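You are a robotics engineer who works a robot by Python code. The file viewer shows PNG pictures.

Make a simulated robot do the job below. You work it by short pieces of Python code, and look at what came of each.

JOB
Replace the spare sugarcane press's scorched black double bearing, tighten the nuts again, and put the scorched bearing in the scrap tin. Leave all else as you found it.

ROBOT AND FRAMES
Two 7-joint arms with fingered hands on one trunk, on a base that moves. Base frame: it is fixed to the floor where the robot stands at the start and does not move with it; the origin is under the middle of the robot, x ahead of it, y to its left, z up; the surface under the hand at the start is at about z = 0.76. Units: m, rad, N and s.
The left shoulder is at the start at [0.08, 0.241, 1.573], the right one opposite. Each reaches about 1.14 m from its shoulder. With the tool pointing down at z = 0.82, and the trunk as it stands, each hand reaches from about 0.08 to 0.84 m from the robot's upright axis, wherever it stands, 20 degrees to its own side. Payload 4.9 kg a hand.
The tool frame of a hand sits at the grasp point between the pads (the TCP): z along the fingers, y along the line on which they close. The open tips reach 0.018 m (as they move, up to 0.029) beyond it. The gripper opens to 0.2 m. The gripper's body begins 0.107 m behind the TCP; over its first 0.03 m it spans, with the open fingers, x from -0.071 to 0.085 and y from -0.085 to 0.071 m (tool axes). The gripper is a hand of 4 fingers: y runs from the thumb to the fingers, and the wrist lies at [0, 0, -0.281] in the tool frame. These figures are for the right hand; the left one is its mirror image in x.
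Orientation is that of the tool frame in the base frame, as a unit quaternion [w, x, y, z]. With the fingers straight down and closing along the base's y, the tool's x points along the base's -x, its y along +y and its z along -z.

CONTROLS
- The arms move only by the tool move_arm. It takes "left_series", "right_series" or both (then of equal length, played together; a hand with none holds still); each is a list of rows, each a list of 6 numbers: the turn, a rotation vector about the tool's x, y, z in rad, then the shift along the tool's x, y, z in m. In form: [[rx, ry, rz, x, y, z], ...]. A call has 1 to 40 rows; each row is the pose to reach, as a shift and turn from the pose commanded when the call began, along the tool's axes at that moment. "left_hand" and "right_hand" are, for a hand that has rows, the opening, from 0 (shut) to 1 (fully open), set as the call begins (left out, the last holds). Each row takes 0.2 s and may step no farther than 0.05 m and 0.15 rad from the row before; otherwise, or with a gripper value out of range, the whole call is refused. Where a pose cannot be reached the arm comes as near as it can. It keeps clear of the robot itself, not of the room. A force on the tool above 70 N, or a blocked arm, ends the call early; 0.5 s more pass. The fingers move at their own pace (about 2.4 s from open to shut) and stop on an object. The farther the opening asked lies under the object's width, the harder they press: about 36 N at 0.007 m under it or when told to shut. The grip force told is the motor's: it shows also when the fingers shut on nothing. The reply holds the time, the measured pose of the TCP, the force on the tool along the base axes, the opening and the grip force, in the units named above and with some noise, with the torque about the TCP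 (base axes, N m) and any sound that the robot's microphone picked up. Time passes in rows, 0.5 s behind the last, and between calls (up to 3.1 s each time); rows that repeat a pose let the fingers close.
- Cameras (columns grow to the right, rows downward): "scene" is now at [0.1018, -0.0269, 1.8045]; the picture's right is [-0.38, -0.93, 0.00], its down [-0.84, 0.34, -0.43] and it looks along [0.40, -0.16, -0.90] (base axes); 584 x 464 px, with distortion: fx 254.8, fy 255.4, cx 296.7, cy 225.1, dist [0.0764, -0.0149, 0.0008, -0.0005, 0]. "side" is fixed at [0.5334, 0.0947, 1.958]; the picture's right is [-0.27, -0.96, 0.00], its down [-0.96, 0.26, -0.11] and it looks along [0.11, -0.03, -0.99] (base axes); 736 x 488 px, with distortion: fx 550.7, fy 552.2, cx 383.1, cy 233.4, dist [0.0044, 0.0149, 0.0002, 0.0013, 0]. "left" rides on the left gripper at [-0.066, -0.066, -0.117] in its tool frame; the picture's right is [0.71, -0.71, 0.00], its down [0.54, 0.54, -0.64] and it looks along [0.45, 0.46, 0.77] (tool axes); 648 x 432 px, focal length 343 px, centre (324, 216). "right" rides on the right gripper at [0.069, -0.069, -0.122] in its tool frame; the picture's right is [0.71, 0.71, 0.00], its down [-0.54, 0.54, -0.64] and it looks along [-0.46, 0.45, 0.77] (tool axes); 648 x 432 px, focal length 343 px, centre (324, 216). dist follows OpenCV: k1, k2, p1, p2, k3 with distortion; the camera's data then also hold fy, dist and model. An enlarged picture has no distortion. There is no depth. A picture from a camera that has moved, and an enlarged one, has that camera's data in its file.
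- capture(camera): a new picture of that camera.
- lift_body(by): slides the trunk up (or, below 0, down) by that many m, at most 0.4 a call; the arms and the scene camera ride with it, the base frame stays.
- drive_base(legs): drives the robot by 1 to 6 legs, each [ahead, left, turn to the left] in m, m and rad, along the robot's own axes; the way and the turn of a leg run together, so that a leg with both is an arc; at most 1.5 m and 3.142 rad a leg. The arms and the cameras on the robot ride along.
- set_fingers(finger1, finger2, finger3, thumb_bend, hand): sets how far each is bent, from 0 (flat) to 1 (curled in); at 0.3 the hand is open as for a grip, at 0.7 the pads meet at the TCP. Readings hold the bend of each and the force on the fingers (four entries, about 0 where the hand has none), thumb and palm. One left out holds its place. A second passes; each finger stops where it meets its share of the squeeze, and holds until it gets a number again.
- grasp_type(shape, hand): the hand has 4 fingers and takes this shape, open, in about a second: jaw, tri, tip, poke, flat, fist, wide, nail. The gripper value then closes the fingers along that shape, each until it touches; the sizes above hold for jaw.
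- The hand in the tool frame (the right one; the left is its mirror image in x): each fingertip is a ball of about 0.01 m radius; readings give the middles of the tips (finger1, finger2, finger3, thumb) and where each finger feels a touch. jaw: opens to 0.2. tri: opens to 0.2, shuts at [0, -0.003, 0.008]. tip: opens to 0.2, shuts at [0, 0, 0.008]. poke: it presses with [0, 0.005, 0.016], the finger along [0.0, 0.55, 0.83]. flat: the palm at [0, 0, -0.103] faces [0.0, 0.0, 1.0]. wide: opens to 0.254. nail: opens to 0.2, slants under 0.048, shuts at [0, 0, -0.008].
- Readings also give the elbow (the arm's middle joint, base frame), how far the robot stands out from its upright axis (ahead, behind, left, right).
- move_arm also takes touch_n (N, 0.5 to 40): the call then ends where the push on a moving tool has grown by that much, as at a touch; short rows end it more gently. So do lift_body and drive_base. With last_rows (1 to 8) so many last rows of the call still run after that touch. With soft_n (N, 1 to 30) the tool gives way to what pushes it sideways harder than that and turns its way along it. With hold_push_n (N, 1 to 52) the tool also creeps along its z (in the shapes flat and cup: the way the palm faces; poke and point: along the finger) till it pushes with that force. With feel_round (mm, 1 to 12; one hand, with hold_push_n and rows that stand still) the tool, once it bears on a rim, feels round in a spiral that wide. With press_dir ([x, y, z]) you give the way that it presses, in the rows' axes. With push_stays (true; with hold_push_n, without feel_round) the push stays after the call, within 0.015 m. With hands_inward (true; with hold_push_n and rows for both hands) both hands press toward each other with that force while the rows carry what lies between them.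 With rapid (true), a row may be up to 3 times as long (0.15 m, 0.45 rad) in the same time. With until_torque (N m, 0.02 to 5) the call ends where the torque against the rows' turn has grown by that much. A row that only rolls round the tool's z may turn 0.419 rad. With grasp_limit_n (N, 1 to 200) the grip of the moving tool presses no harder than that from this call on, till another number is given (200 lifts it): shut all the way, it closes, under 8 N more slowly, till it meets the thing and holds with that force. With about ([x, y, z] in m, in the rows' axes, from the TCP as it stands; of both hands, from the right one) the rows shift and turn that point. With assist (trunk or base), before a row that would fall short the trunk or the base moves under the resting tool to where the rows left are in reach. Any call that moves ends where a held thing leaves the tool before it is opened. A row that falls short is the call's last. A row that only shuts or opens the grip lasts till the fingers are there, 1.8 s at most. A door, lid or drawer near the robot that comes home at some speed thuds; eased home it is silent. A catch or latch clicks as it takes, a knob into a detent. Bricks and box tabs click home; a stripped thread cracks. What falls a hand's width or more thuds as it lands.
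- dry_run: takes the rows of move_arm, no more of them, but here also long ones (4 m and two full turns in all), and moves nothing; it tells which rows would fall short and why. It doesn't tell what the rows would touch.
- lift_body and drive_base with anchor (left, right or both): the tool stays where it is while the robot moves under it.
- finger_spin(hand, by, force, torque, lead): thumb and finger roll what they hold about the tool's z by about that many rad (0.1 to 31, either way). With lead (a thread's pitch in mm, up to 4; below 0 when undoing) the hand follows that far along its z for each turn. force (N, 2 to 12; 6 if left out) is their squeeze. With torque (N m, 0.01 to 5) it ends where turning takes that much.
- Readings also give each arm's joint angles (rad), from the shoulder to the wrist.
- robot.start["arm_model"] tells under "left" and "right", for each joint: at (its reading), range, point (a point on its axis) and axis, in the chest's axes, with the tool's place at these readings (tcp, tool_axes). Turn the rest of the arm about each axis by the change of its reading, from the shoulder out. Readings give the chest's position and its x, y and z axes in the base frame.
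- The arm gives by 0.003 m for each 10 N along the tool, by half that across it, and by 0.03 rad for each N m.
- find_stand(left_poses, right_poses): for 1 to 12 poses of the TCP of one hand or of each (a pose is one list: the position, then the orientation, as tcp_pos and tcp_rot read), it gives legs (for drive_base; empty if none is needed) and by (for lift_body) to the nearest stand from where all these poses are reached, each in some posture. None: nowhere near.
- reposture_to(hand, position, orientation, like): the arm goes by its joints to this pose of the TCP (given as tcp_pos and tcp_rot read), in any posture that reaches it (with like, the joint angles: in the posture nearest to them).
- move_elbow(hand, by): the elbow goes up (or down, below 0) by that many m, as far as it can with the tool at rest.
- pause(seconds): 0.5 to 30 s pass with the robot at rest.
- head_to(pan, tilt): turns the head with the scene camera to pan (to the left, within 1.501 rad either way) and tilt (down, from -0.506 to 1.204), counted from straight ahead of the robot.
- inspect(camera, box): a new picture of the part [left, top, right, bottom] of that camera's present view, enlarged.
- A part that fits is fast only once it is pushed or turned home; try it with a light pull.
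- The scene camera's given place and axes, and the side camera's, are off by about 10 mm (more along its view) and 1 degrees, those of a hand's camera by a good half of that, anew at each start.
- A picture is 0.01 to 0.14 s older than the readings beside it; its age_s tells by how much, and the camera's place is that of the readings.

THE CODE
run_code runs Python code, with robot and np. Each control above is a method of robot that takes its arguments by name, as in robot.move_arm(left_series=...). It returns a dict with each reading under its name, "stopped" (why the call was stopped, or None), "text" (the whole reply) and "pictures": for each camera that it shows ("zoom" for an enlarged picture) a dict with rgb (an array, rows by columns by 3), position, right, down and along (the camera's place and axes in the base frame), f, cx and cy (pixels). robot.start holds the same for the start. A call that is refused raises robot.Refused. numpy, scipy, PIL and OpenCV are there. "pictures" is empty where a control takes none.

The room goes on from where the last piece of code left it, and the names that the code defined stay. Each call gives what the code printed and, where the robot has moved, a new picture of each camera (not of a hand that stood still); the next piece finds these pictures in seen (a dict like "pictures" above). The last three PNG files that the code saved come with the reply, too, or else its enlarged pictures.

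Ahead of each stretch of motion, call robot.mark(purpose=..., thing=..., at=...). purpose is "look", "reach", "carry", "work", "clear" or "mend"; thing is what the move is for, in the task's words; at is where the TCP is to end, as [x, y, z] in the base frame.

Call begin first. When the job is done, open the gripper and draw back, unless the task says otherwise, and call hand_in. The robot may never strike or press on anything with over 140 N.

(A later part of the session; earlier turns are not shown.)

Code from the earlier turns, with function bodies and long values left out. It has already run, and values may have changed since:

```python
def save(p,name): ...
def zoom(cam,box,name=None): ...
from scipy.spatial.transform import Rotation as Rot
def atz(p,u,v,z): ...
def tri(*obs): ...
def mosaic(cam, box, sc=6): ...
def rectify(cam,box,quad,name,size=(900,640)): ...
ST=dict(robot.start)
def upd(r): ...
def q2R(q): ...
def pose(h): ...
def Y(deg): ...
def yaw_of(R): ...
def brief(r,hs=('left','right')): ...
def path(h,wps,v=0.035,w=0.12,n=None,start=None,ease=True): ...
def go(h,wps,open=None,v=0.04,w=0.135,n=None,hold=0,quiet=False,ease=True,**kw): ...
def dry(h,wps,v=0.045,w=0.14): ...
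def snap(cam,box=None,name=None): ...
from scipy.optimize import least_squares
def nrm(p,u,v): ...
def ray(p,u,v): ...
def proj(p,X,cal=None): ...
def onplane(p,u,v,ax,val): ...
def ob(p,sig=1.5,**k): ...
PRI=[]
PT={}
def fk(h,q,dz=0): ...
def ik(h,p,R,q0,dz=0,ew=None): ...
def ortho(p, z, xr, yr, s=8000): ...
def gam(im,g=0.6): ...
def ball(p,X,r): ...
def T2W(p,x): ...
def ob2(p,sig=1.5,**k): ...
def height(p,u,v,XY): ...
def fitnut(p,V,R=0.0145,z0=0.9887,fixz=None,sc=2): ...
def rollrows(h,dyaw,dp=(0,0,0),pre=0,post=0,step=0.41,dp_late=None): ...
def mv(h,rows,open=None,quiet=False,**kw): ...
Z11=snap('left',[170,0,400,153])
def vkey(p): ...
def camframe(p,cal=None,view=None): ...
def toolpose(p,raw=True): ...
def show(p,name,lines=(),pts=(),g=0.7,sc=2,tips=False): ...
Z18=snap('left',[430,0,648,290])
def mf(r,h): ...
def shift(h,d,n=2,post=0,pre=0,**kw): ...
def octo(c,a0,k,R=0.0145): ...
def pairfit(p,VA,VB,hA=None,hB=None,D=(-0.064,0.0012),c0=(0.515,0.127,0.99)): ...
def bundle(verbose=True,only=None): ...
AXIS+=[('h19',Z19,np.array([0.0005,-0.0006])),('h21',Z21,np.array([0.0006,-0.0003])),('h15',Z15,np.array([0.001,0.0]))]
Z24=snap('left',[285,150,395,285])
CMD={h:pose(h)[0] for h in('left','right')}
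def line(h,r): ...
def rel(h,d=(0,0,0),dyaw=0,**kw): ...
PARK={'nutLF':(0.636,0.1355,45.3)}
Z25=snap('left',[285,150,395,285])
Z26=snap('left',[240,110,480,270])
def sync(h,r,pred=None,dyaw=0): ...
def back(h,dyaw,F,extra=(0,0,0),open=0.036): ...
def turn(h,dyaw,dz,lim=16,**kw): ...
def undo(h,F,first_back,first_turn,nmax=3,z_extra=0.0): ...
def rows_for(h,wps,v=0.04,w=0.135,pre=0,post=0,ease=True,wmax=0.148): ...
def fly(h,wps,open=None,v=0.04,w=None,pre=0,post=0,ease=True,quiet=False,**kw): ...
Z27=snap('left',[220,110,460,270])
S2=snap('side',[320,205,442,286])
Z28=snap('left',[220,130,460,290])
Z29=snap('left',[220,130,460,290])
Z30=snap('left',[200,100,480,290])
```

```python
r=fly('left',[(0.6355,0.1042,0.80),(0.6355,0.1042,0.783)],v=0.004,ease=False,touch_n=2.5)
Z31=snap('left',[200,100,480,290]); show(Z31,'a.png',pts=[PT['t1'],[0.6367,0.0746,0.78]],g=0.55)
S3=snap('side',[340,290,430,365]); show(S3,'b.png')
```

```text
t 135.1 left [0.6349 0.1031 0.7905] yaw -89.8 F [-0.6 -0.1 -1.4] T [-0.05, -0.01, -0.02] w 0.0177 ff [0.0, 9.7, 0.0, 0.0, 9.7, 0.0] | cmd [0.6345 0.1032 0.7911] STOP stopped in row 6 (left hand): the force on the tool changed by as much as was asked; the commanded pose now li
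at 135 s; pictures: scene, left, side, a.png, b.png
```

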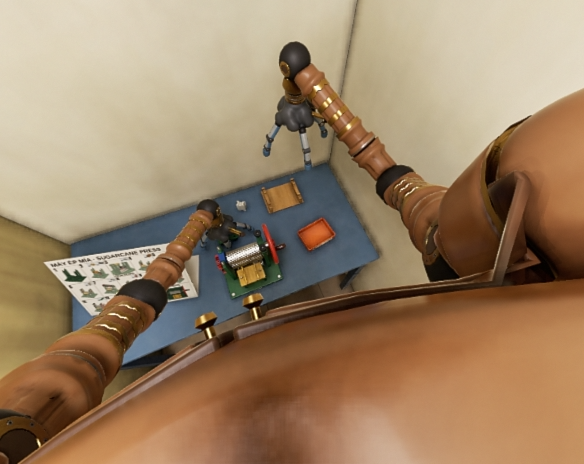

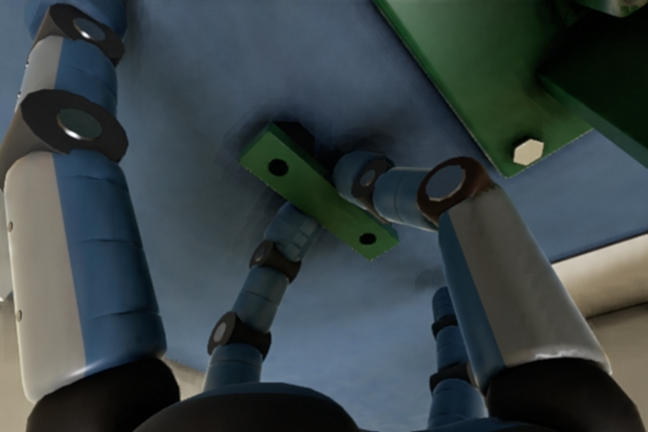

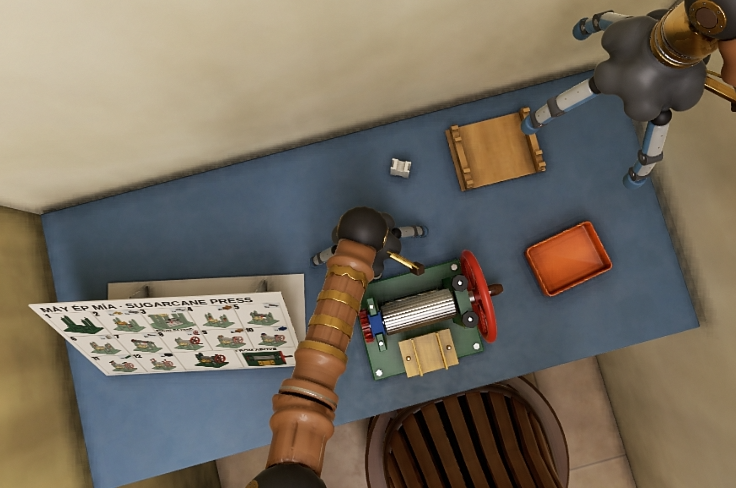

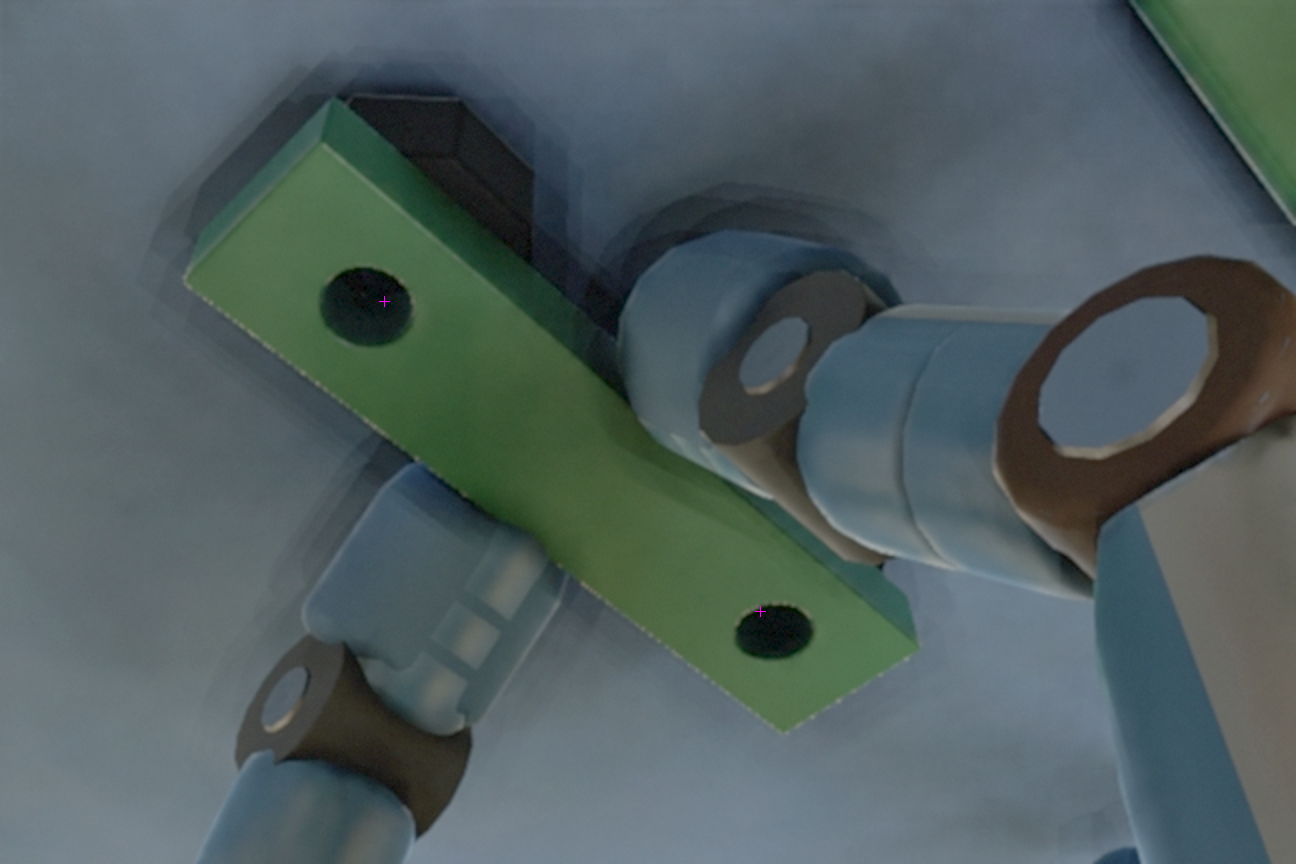

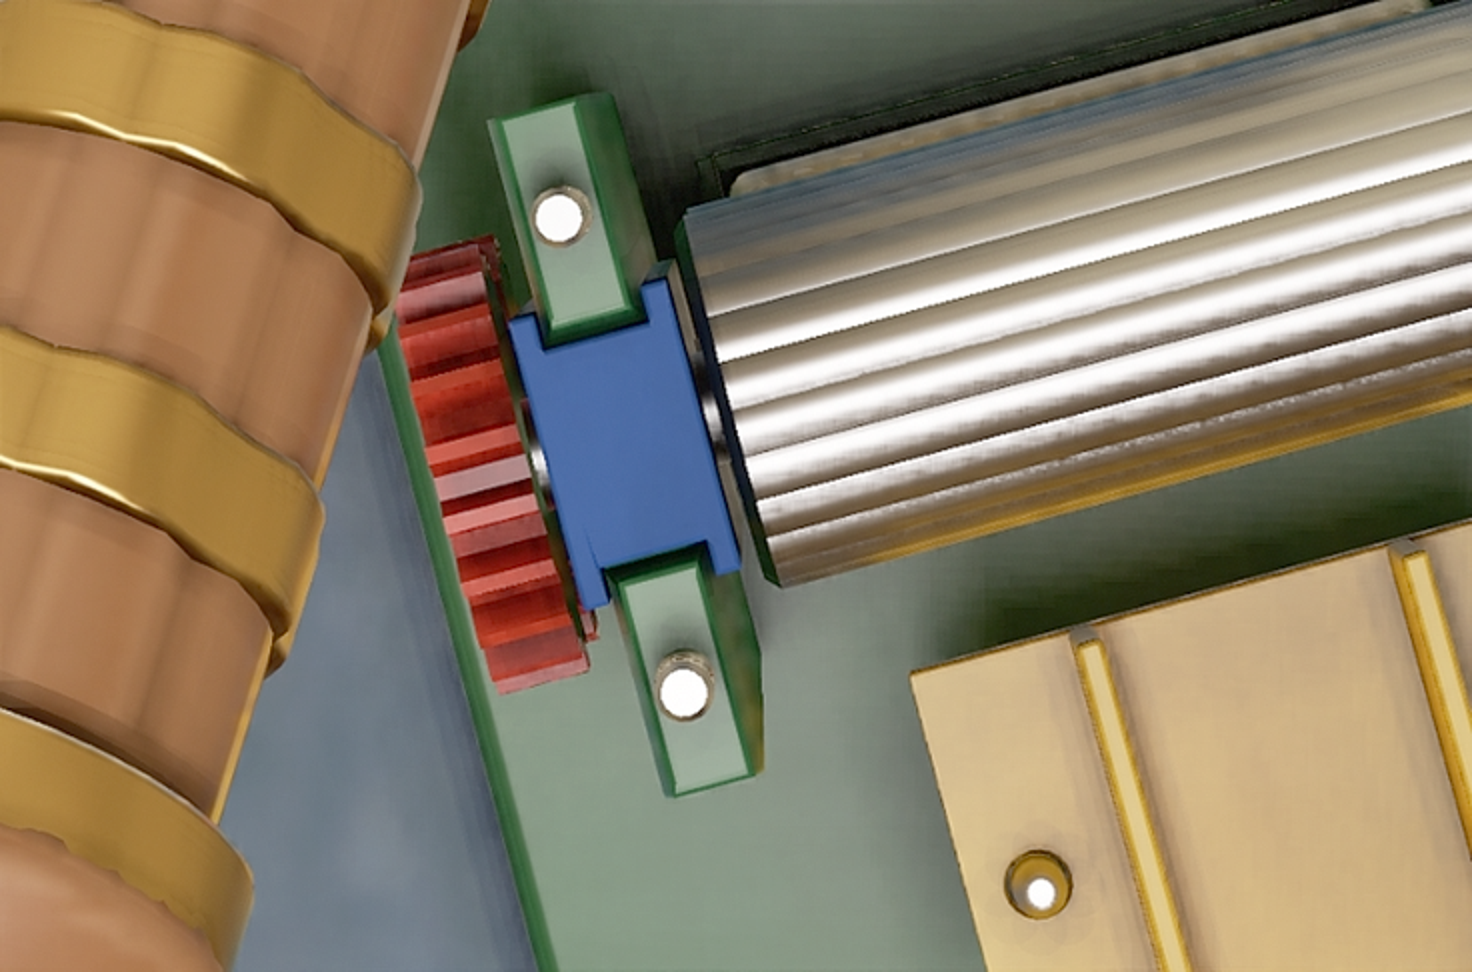

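```python
r=rel('left',(0,0,-0.001),quiet=True)
robot.mark(purpose='clear',thing='left cap',at=[0.635,0.103,0.85])
r=rel('left',(0,0,0),open=0.04,post=1)
PARK['capL']=(0.6347,0.1032,0.790,-89.8)
Z32=snap('left',[200,100,480,290]); show(Z32,'a.png',g=0.55,sc=1)
PSI=np.arctan2(-(PT['sLF']+PT['sLN']-PT['sRF']-PT['sRN'])[0],(PT['sLF']+PT['sLN']-PT['sRF']-PT['sRN'])[1]);O=(PT['sLF']+PT['sLN']+PT['sRF']+PT['sRN'])/4*[1,1,0]
RP=Rot.from_euler('z',PSI)
def W(x,y,z): return O+RP.apply([x,y,z])
def Pf(X): return RP.inv().apply(np.array(X)-O)
def onP(p,u,v,ax,val,sc=2):
    o,d=ray(p,u/sc,v/sc);o=Pf(o);d=RP.inv().apply(d);return o+d*(val-o[ax])/d[ax]
print(np.degrees(PSI),O,[Pf(PT[k]) for k in('sLF','sLN','sRF','sRN')])
T=[(352,603),(393,652),(450,667),(523,667),(608,658),(702,637),(772,603),(838,565),(863,526),(862,500),(835,477),(790,461),(732,455),(408,537),(368,570)]
for y in (0.102,0.104,0.106):
    Q=np.array([onP(Z11,u,v,1,y) for u,v in T]);s=least_squares(lambda c:np.hypot(Q[:,0]-c[0],Q[:,2]-c[1])-c[2],[0,0.92,0.03]);print(y,s.x,np.abs(s.fun).max())
for uv in [(510,320),(664,278),(739,568),(588,609)]: print('pad',onP(S3,*uv,2,0.967))
for uv in [(410,255),(497,238),(500,693),(588,672),(690,212),(784,586)]: print('gear/roller',onP(S3,*uv,2,0.924))
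for uv in [(559,216),(684,692)]: print('stud',onP(S3,*uv,2,0.991))
for uv in[(1072,432),(1144,490),(1068,655),(1015,590)]: print('pad',onP(Z18,*uv,1,-0.078+0.0108))
```

```text
t 138.1 left [0.6337 0.1029 0.7911] yaw -89.8 F [0.2 0.  0.2] T [-0.01, -0.02, 0.01] w 0.0424 ff [0.1, 0.0, 0.0, 0.1, 0.0, 0.0] | cmd [0.634  0.1031 0.7908] 
-0.8130965363491416 [0.4837 0.0478 0.    ] [array([0.0316, 0.078 , 0.9911]), array([-0.0316,  0.0778,  0.9911]), array([ 0.0313, -0.078 ,  0.9911]), array([-0.0313, -0.0779,  0.9911])]
0.102 [-0.0014  0.9159  0.0318] 0.0007334476958701687
0.104 [-0.0004  0.9214  0.031 ] 0.0007160055157331112
0.106 [0.0007 0.9269 0.0303] 0.0006985638176148778
pad [0.0198 0.0887 0.967 ]
pad [0.0199 0.0673 0.967 ]
pad [-0.0198  0.0674  0.967 ]
pad [-0.0198  0.0882  0.967 ]
gear/roller [0.031  0.1017 0.924 ]
gear/roller [0.0302 0.0893 0.924 ]
gear/roller [-0.0306  0.1047  0.924 ]
gear/roller [-0.031   0.0922  0.924 ]
gear/roller [0.0268 0.0622 0.924 ]
gear/roller [-0.0266  0.0628  0.924 ]
stud [0.0317 0.0781 0.991 ]
stud [-0.0317  0.0779  0.991 ]
pad [ 0.02   -0.0672  0.9438]
pad [ 0.0207 -0.0672  0.9668]
pad [-0.0199 -0.0672  0.9659]
pad [-0.0193 -0.0672  0.9443]
at 138 s; pictures: scene, left, side, a.png
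```

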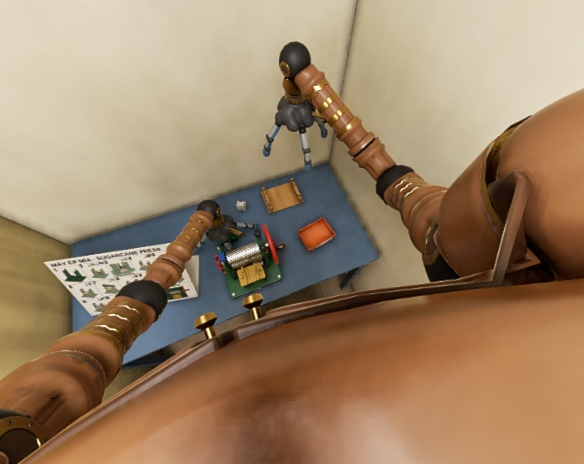

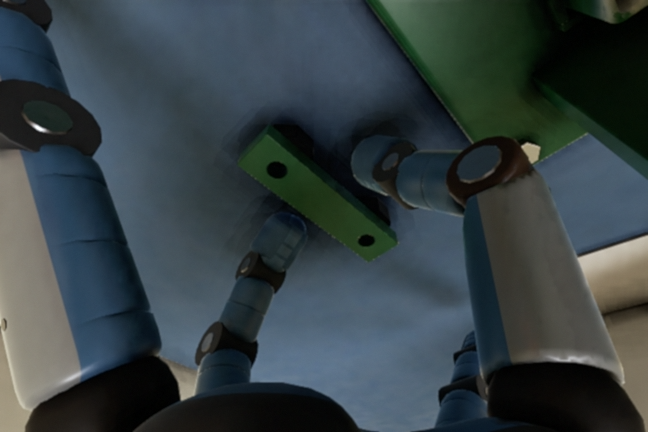

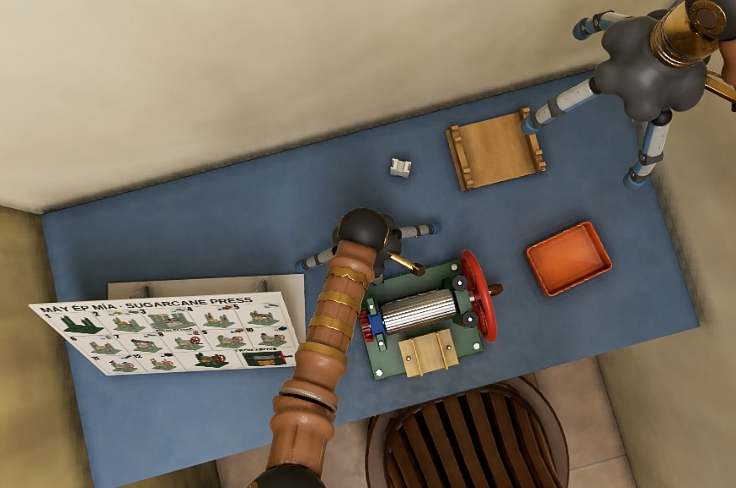

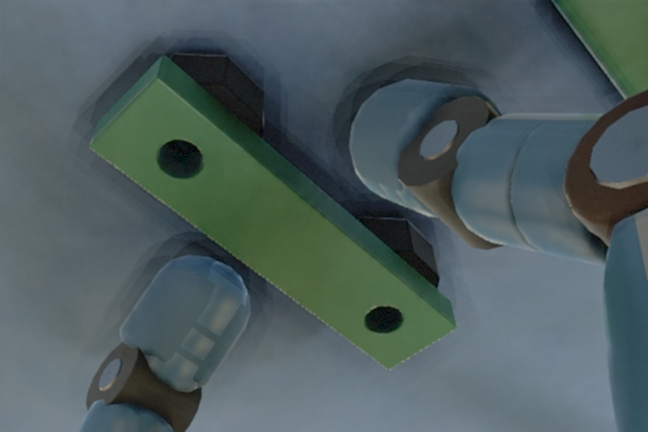

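```python
PY=np.degrees(PSI)
robot.mark(purpose='reach',thing='left blue pad',at=list(W(0,0.078,0.972)))
r=fly('left',[(0.634,0.103,0.85,-89.5),(0.625,0.103,0.97,-75),(0.56,0.112,1.025,-35),np.r_[W(0,0.078,1.0),PY]],open=0.032,v=0.042,post=1)
Z33=snap('left',[230,100,440,270]); 
def boxl(c,h,z0,z1):
    Q=[(c[0]+a*h[0],c[1]+b*h[1]) for a,b in((1,1),(1,-1),(-1,-1),(-1,1),(1,1))]
    return [[W(x,y,z) for x,y in Q] for z in(z0,z1)]
show(Z33,'a.png',lines=boxl((0,0.078),(0.02,0.0108),0.944,0.9665),pts=[PT['sLF'],PT['sLN']],tips=True)
```

```text
t 141.6 left [0.4852 0.1252 1.0001] yaw -0.7 F [ 0.2 -0.1 -1. ] T [0.04, 0.02, 0.01] w 0.0311 ff [0.0, 0.1, 0.1, 0.0, 0.0, 0.0] | cmd [0.4852 0.1249 1.    ]
at 142 s; pictures: scene, left, side, a.png
```

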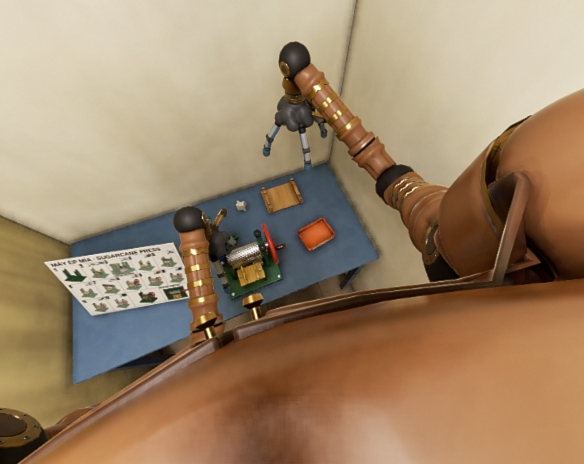

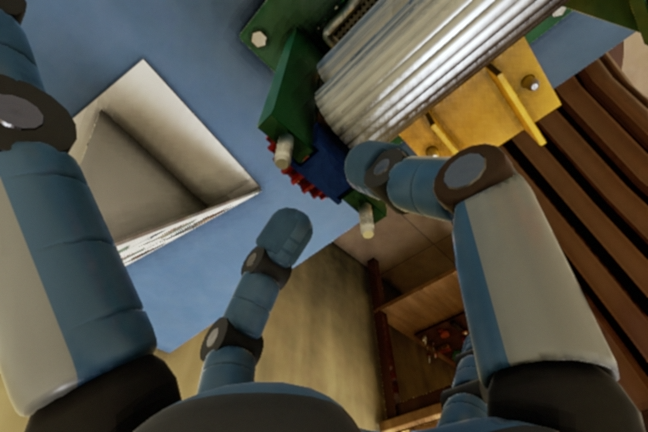

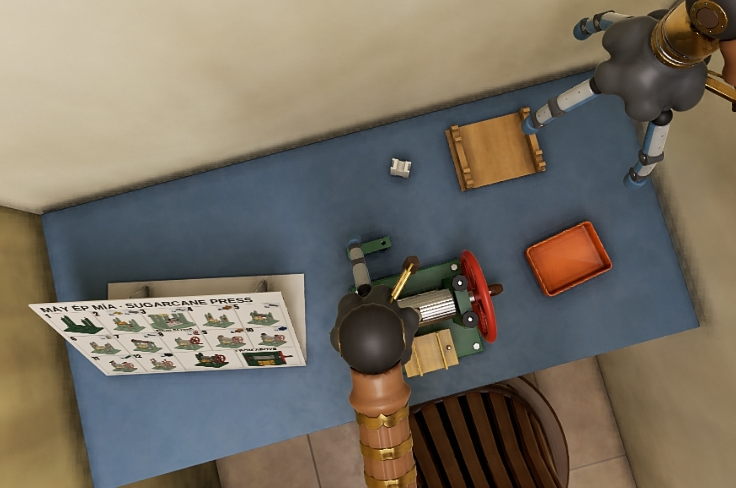

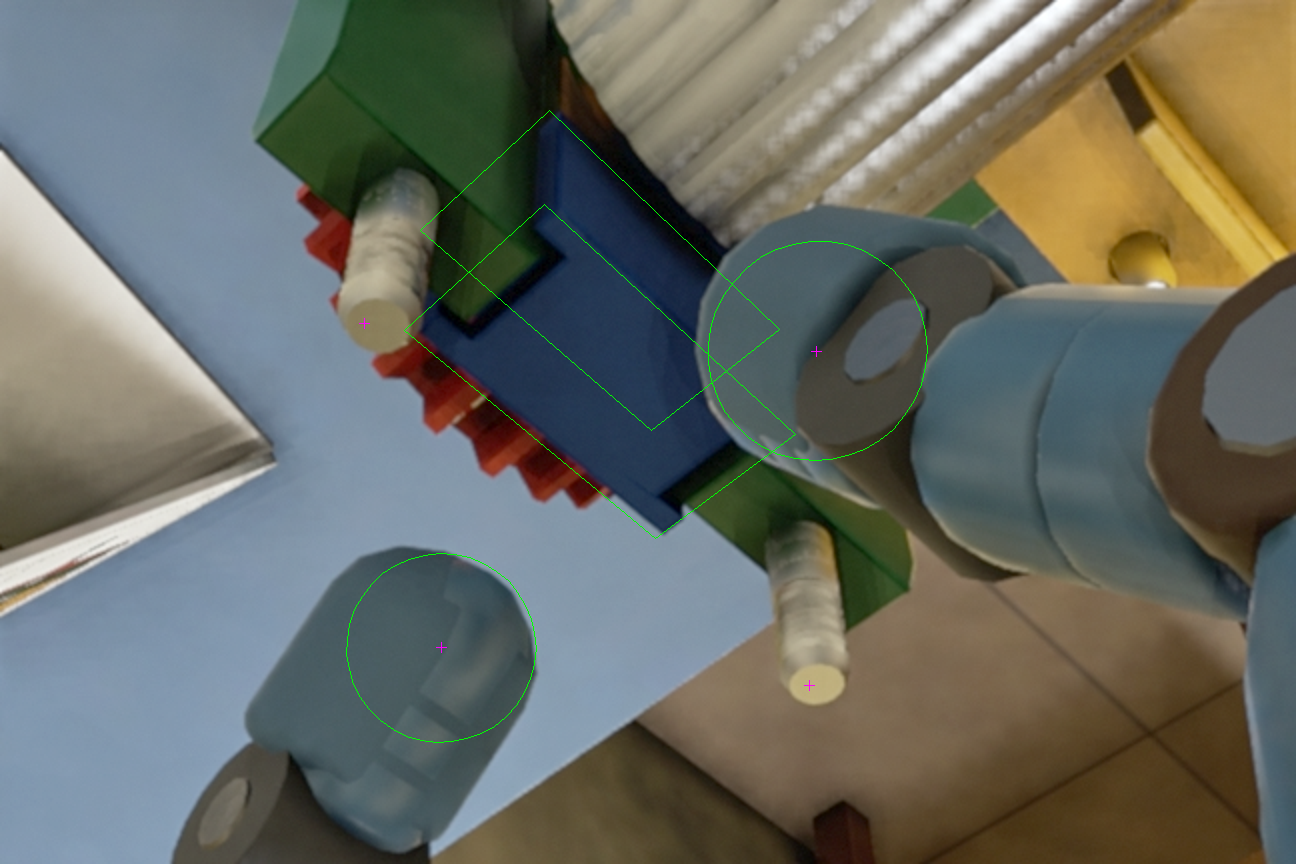

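```python
r=fly('left',[np.r_[W(0,0.0778,0.985)],np.r_[W(0,0.0778,0.968)]],v=0.005,ease=False,touch_n=2)
print(ST['left_fingertips'])
Z34=snap('left',[230,130,440,270]); show(Z34,'a.png',lines=boxl((0,0.078),(0.02,0.0108),0.944,0.9665),pts=[PT['sLF'],PT['sLN']],tips=True)
```

```text
t 143.8 left [0.4847 0.1267 0.97  ] yaw -0.6 F [0.3 0.  1.1] T [0.03, 0.01, 0.02] w 0.0311 ff [0.0, 1.1, 0.1, 0.0, 0.0, 0.1] | cmd [0.4849 0.1264 0.9702] STOP stopped in row 7 (left hand): the force on the tool changed by as much as was asked; the commanded pose now li
[[-0.1458, 0.0002, -0.0132], [-0.0004, 0.0253, 0.0079], [0.1465, 0.0009, -0.0128], [-0.0002, -0.0264, 0.008]]
at 144 s; pictures: scene, left, side, a.png
```

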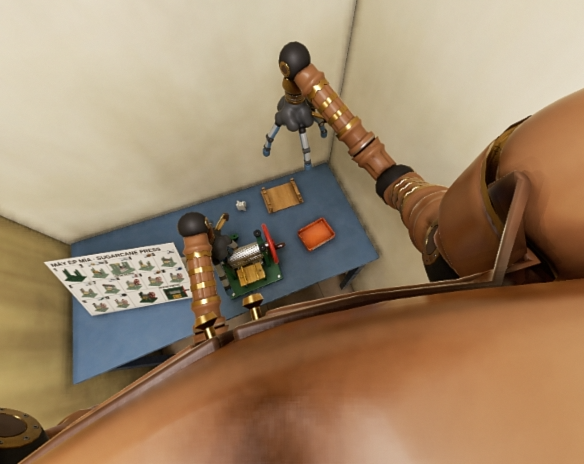

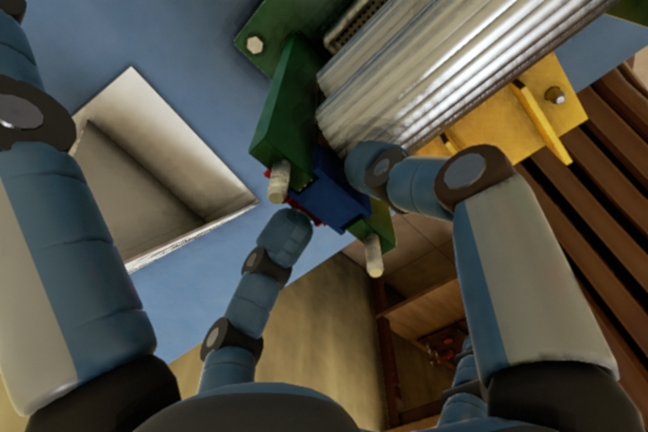

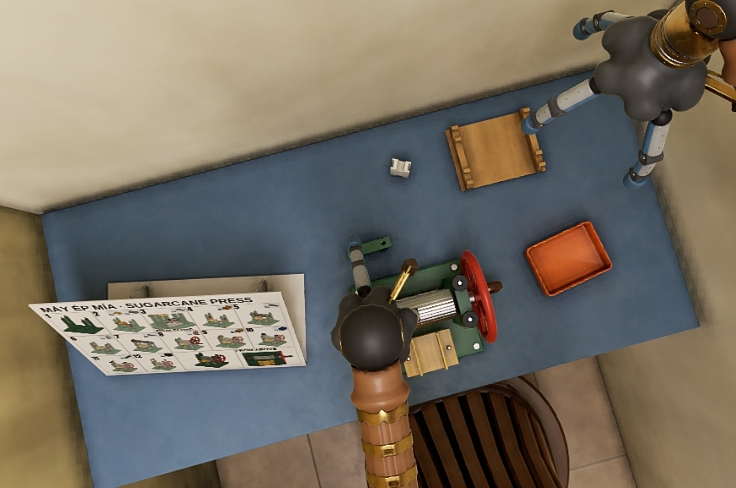

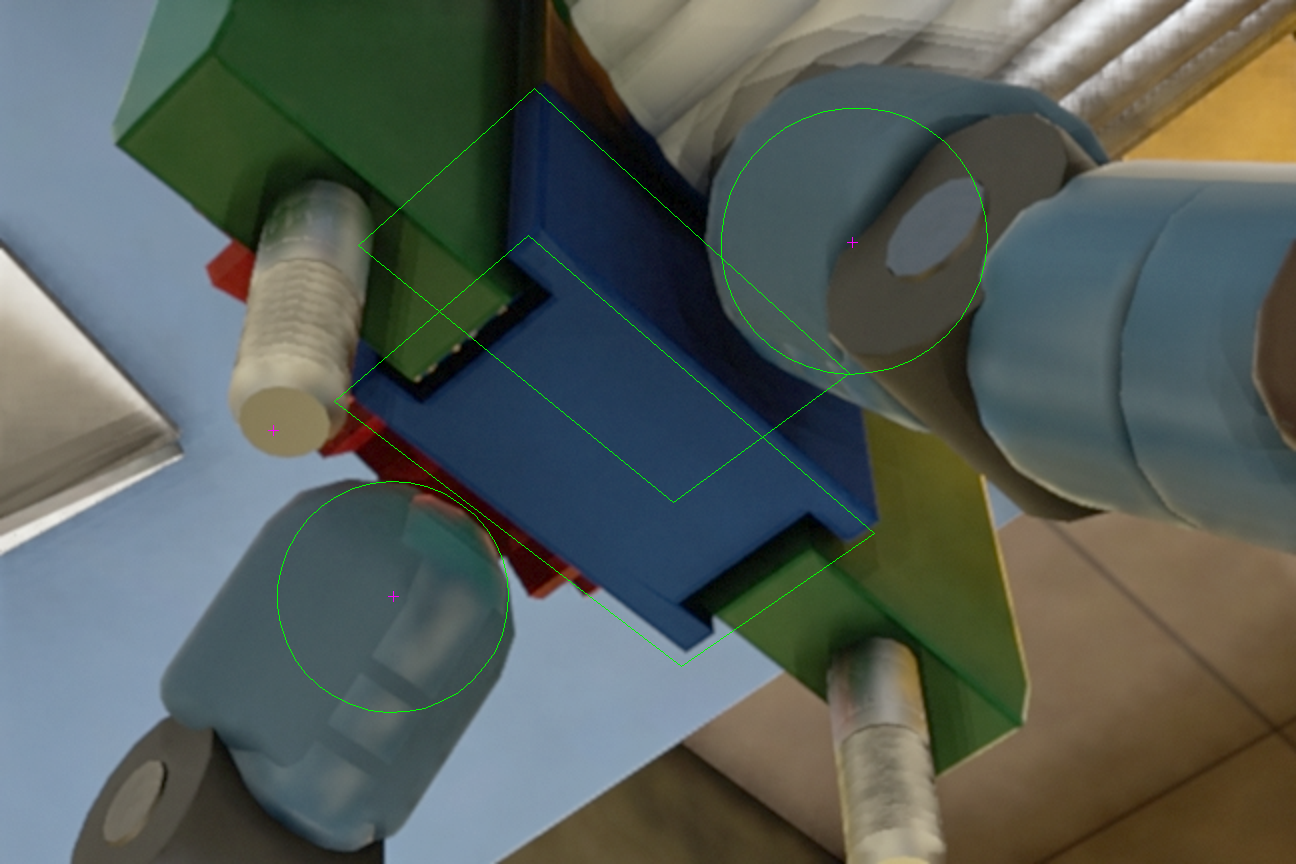

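```python
r=rel('left',(0,-0.001,0.0007),open=0.0,post=3,grasp_limit_n=10); print(ST['left_fingertips'])
Z35=snap('left',[230,130,440,270]); show(Z35,'a.png',tips=True,sc=1); PADL_GRIP=(CMD['left'].copy(),Z35)
robot.mark(purpose='carry',thing='left blue pad',at=[0.69,0.10,0.79])
r=rel('left',(0,0,0.055),v=0.006,ease=False,touch_n=7)
Z36=snap('left',[230,60,440,270]); show(Z36,'b.png',tips=True)
```

```text
t 145.1 left [0.485  0.1256 0.9703] yaw -0.6 F [-0.1 -0.7  0.6] T [-0.03, 0.02, -0.01] w 0.018 ff [0.0, 8.2, 0.1, 0.0, 9.8, 0.0] | cmd [0.4851 0.1251 0.9707] 
[[-0.1358, -0.0002, -0.0046], [0.0003, 0.0183, 0.0081], [0.1365, 0.0, -0.0054], [-0.0004, -0.0188, 0.0079]]
t 147.9 left [0.4835 0.1265 1.0247] yaw -0.6 F [-0.5  0.6 -0.3] T [0.0, 0.03, -0.02] w 0.018 ff [0.0, 9.2, 0.1, 0.1, 9.3, 0.0] | cmd [0.4841 0.1258 1.0251]
at 148 s; pictures: scene, left, side, a.png, b.png
```

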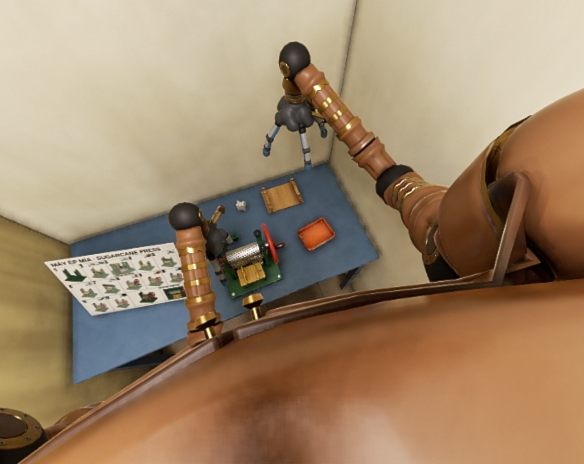

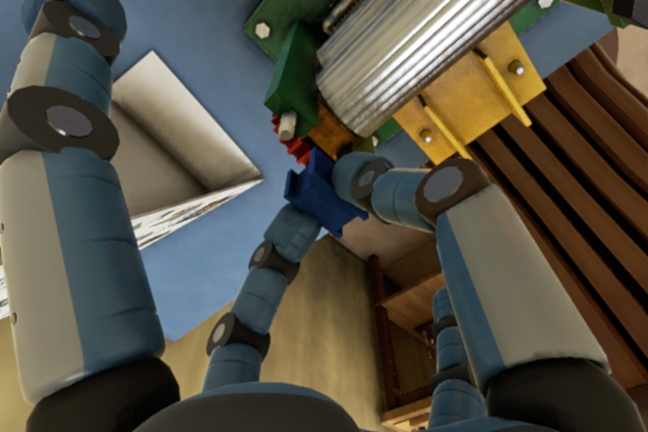

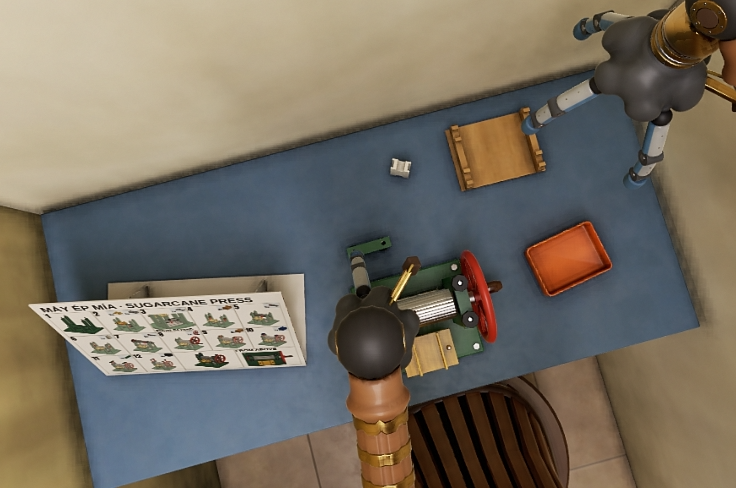

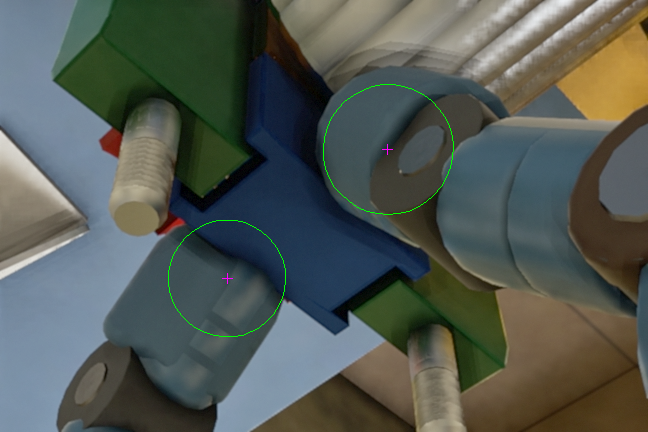

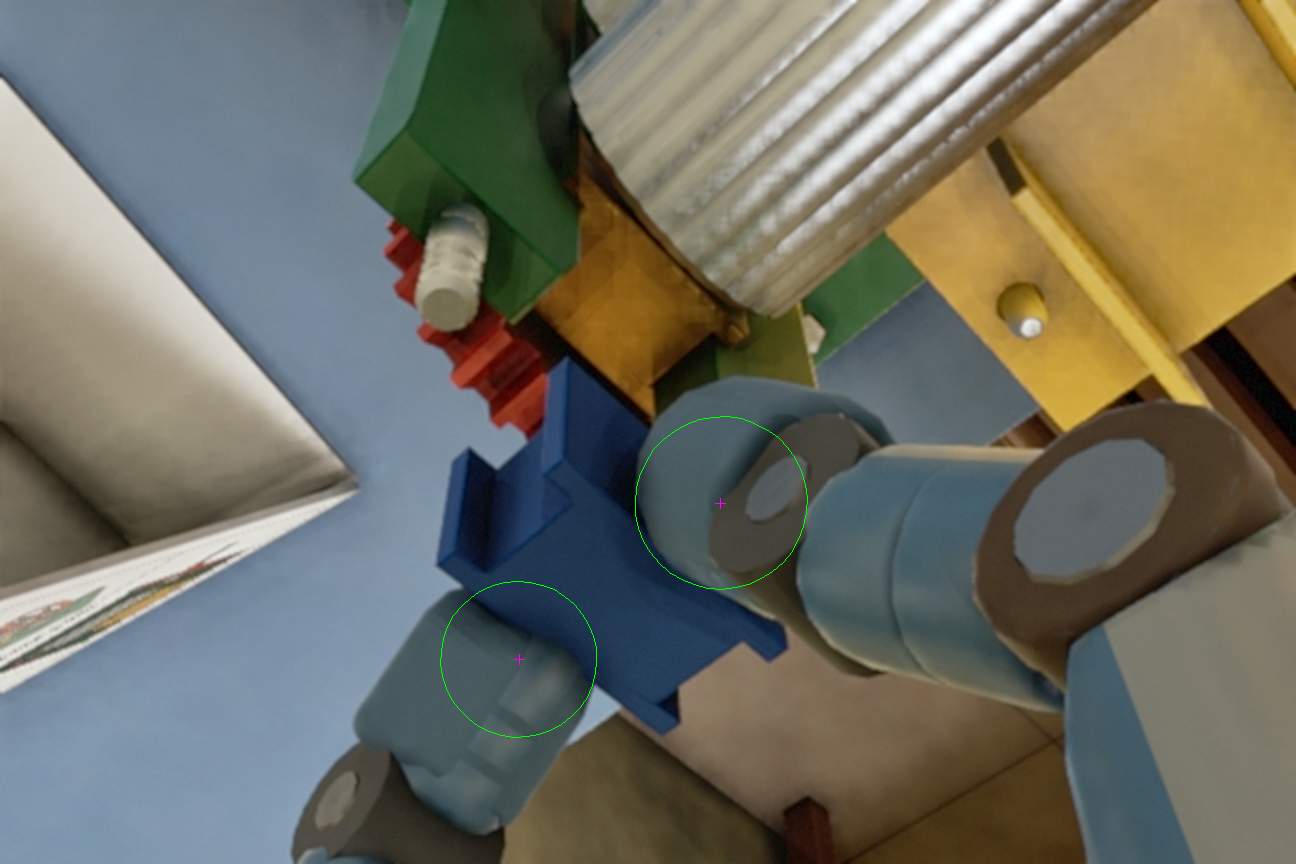

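```python
robot.mark(purpose='carry',thing='left blue pad',at=[0.6347,0.1032,0.813])
r=fly('left',[(0.52,0.12,1.04,-20),(0.60,0.105,1.02,-70),(0.6347,0.1032,0.93,-89.7),(0.6347,0.1032,0.826,-89.7)],v=0.035)
Z37=snap('left',[200,100,480,290]); show(Z37,'a.png',g=0.55)
S4=snap('side',[340,290,430,365]); show(S4,'b.png')
C4=snap('scene',[205,235,290,300]); show(C4,'c.png')
```

```text
t 151.8 left [0.6344 0.1024 0.8266] yaw -89.7 F [ 0.1 -0.3 -0.5] T [0.03, -0.01, 0.01] w 0.018 ff [0.0, 9.3, 0.1, 0.0, 9.4, 0.0] | cmd [0.634  0.1021 0.8267]
at 152 s; pictures: scene, left, side, a.png, b.png, c.png
```

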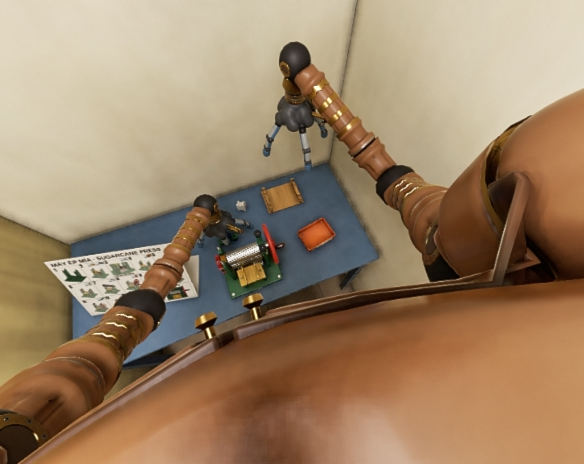

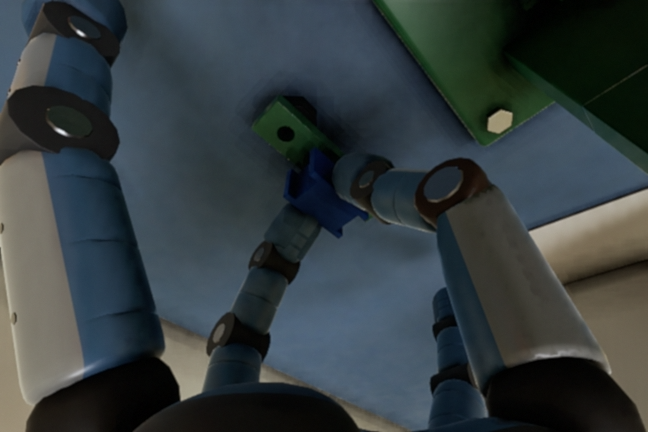

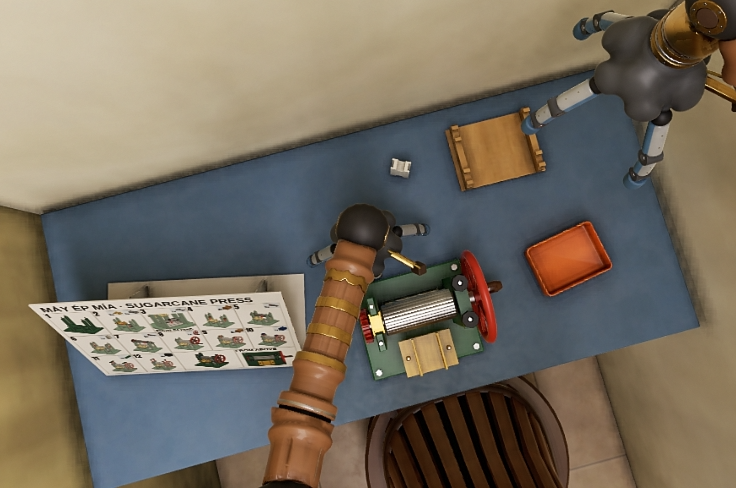

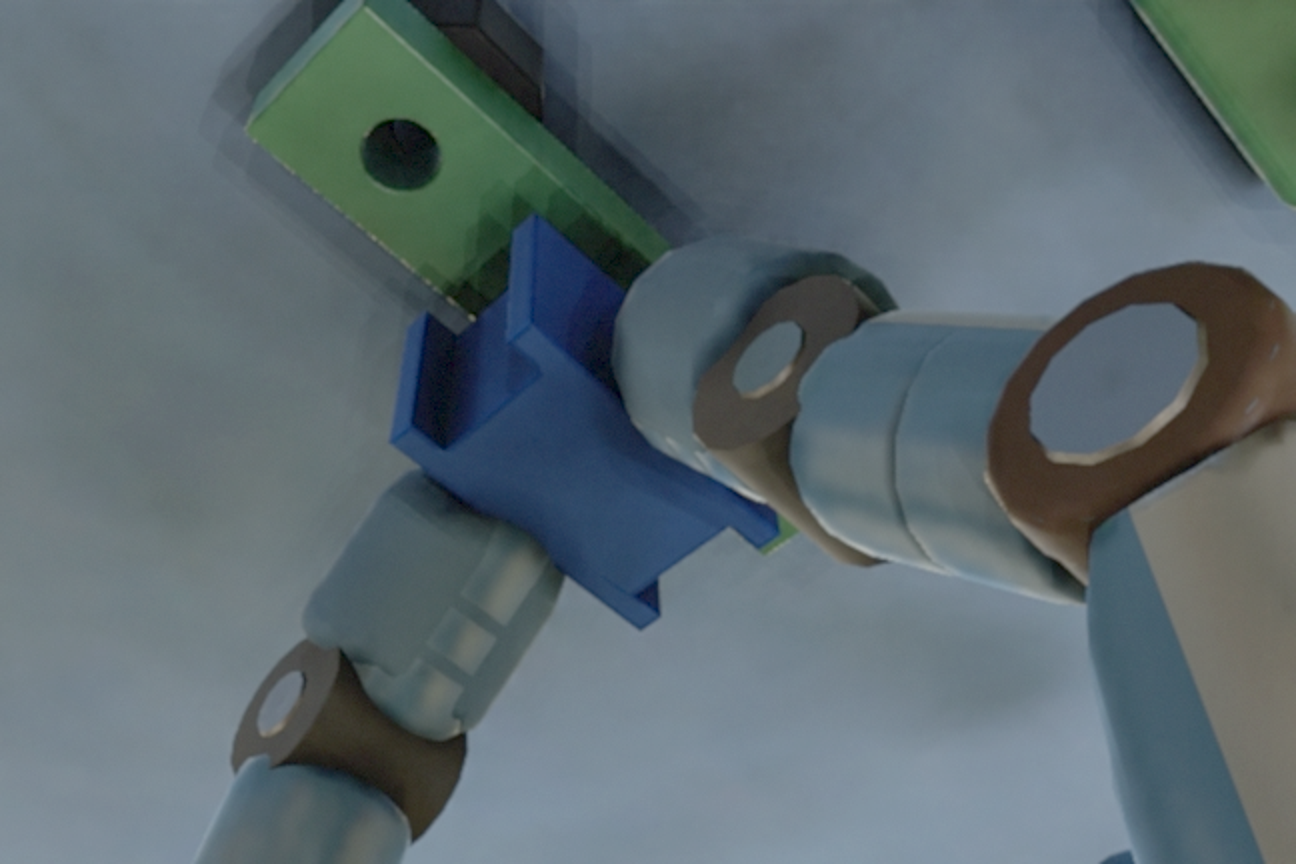

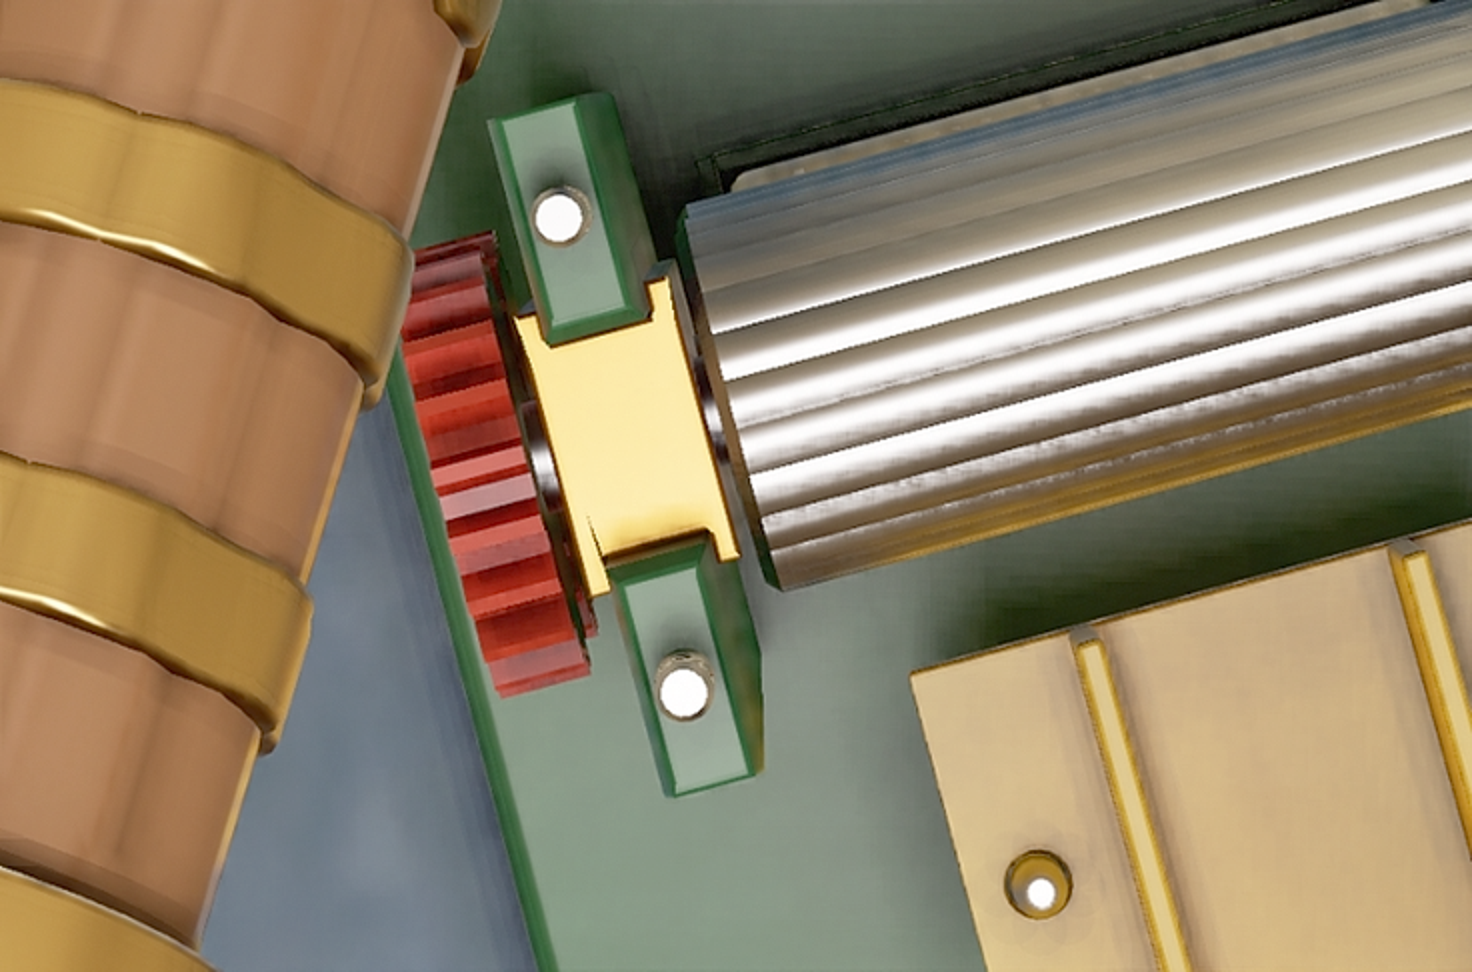

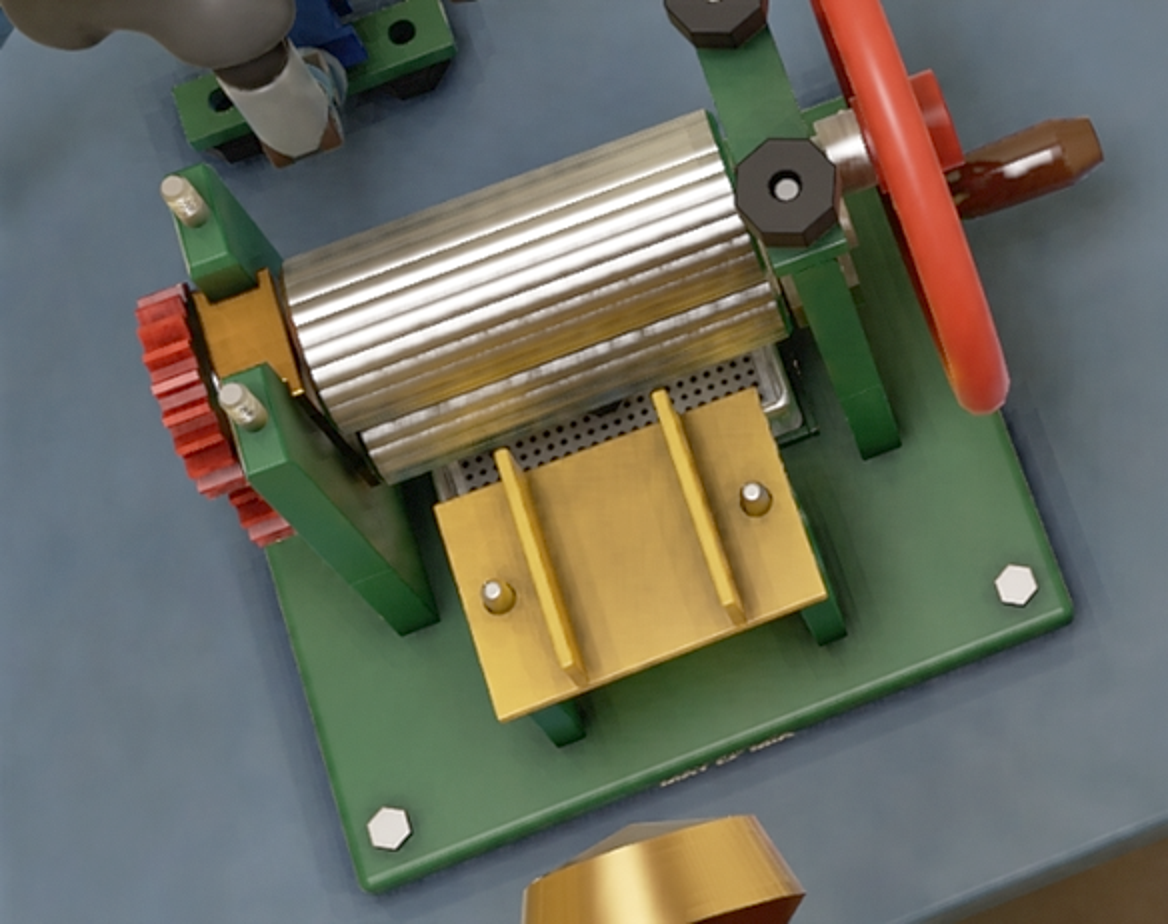

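```python
P,R=toolpose(Z37,False)
print('cap',[onplane(Z37,u/2,v/2,2,0.7865) for u,v in[(400,154),(247,130),(766,554)]])
zt=P[2]-0.0045
print('pad',[onplane(Z37,u/2,v/2,2,zt) for u,v in[(391,442),(532,326),(781,532),(642,629)]],P)
r=fly('left',[(0.6348,0.1035,0.82),(0.6348,0.1035,0.807)],v=0.004,ease=False,touch_n=2)
Z38=snap('left',[200,100,480,290]); show(Z38,'a.png',g=0.55,sc=1)
```

```text
cap [array([0.6356, 0.071 , 0.7865]), array([0.6461, 0.0564, 0.7865]), array([0.6453, 0.1495, 0.7865])]
pad [array([0.6456, 0.0828, 0.8225]), array([0.6243, 0.0831, 0.8225]), array([0.6238, 0.1217, 0.8225]), array([0.6453, 0.1219, 0.8225])] [0.6334 0.1015 0.827 ]
t 153.2 left [0.6372 0.1056 0.8146] yaw -89.8 F [ 0.3 -0.9  0.1] T [0.0, -0.01, -0.03] w 0.0184 ff [0.0, 10.2, 0.0, 0.1, 10.2, 0.0] | cmd [0.6368 0.1048 0.8148] STOP stopped in row 5 (left hand): the force on the tool changed by as much as was asked; the commanded pose now li
at 153 s; pictures: scene, left, side, a.png
```

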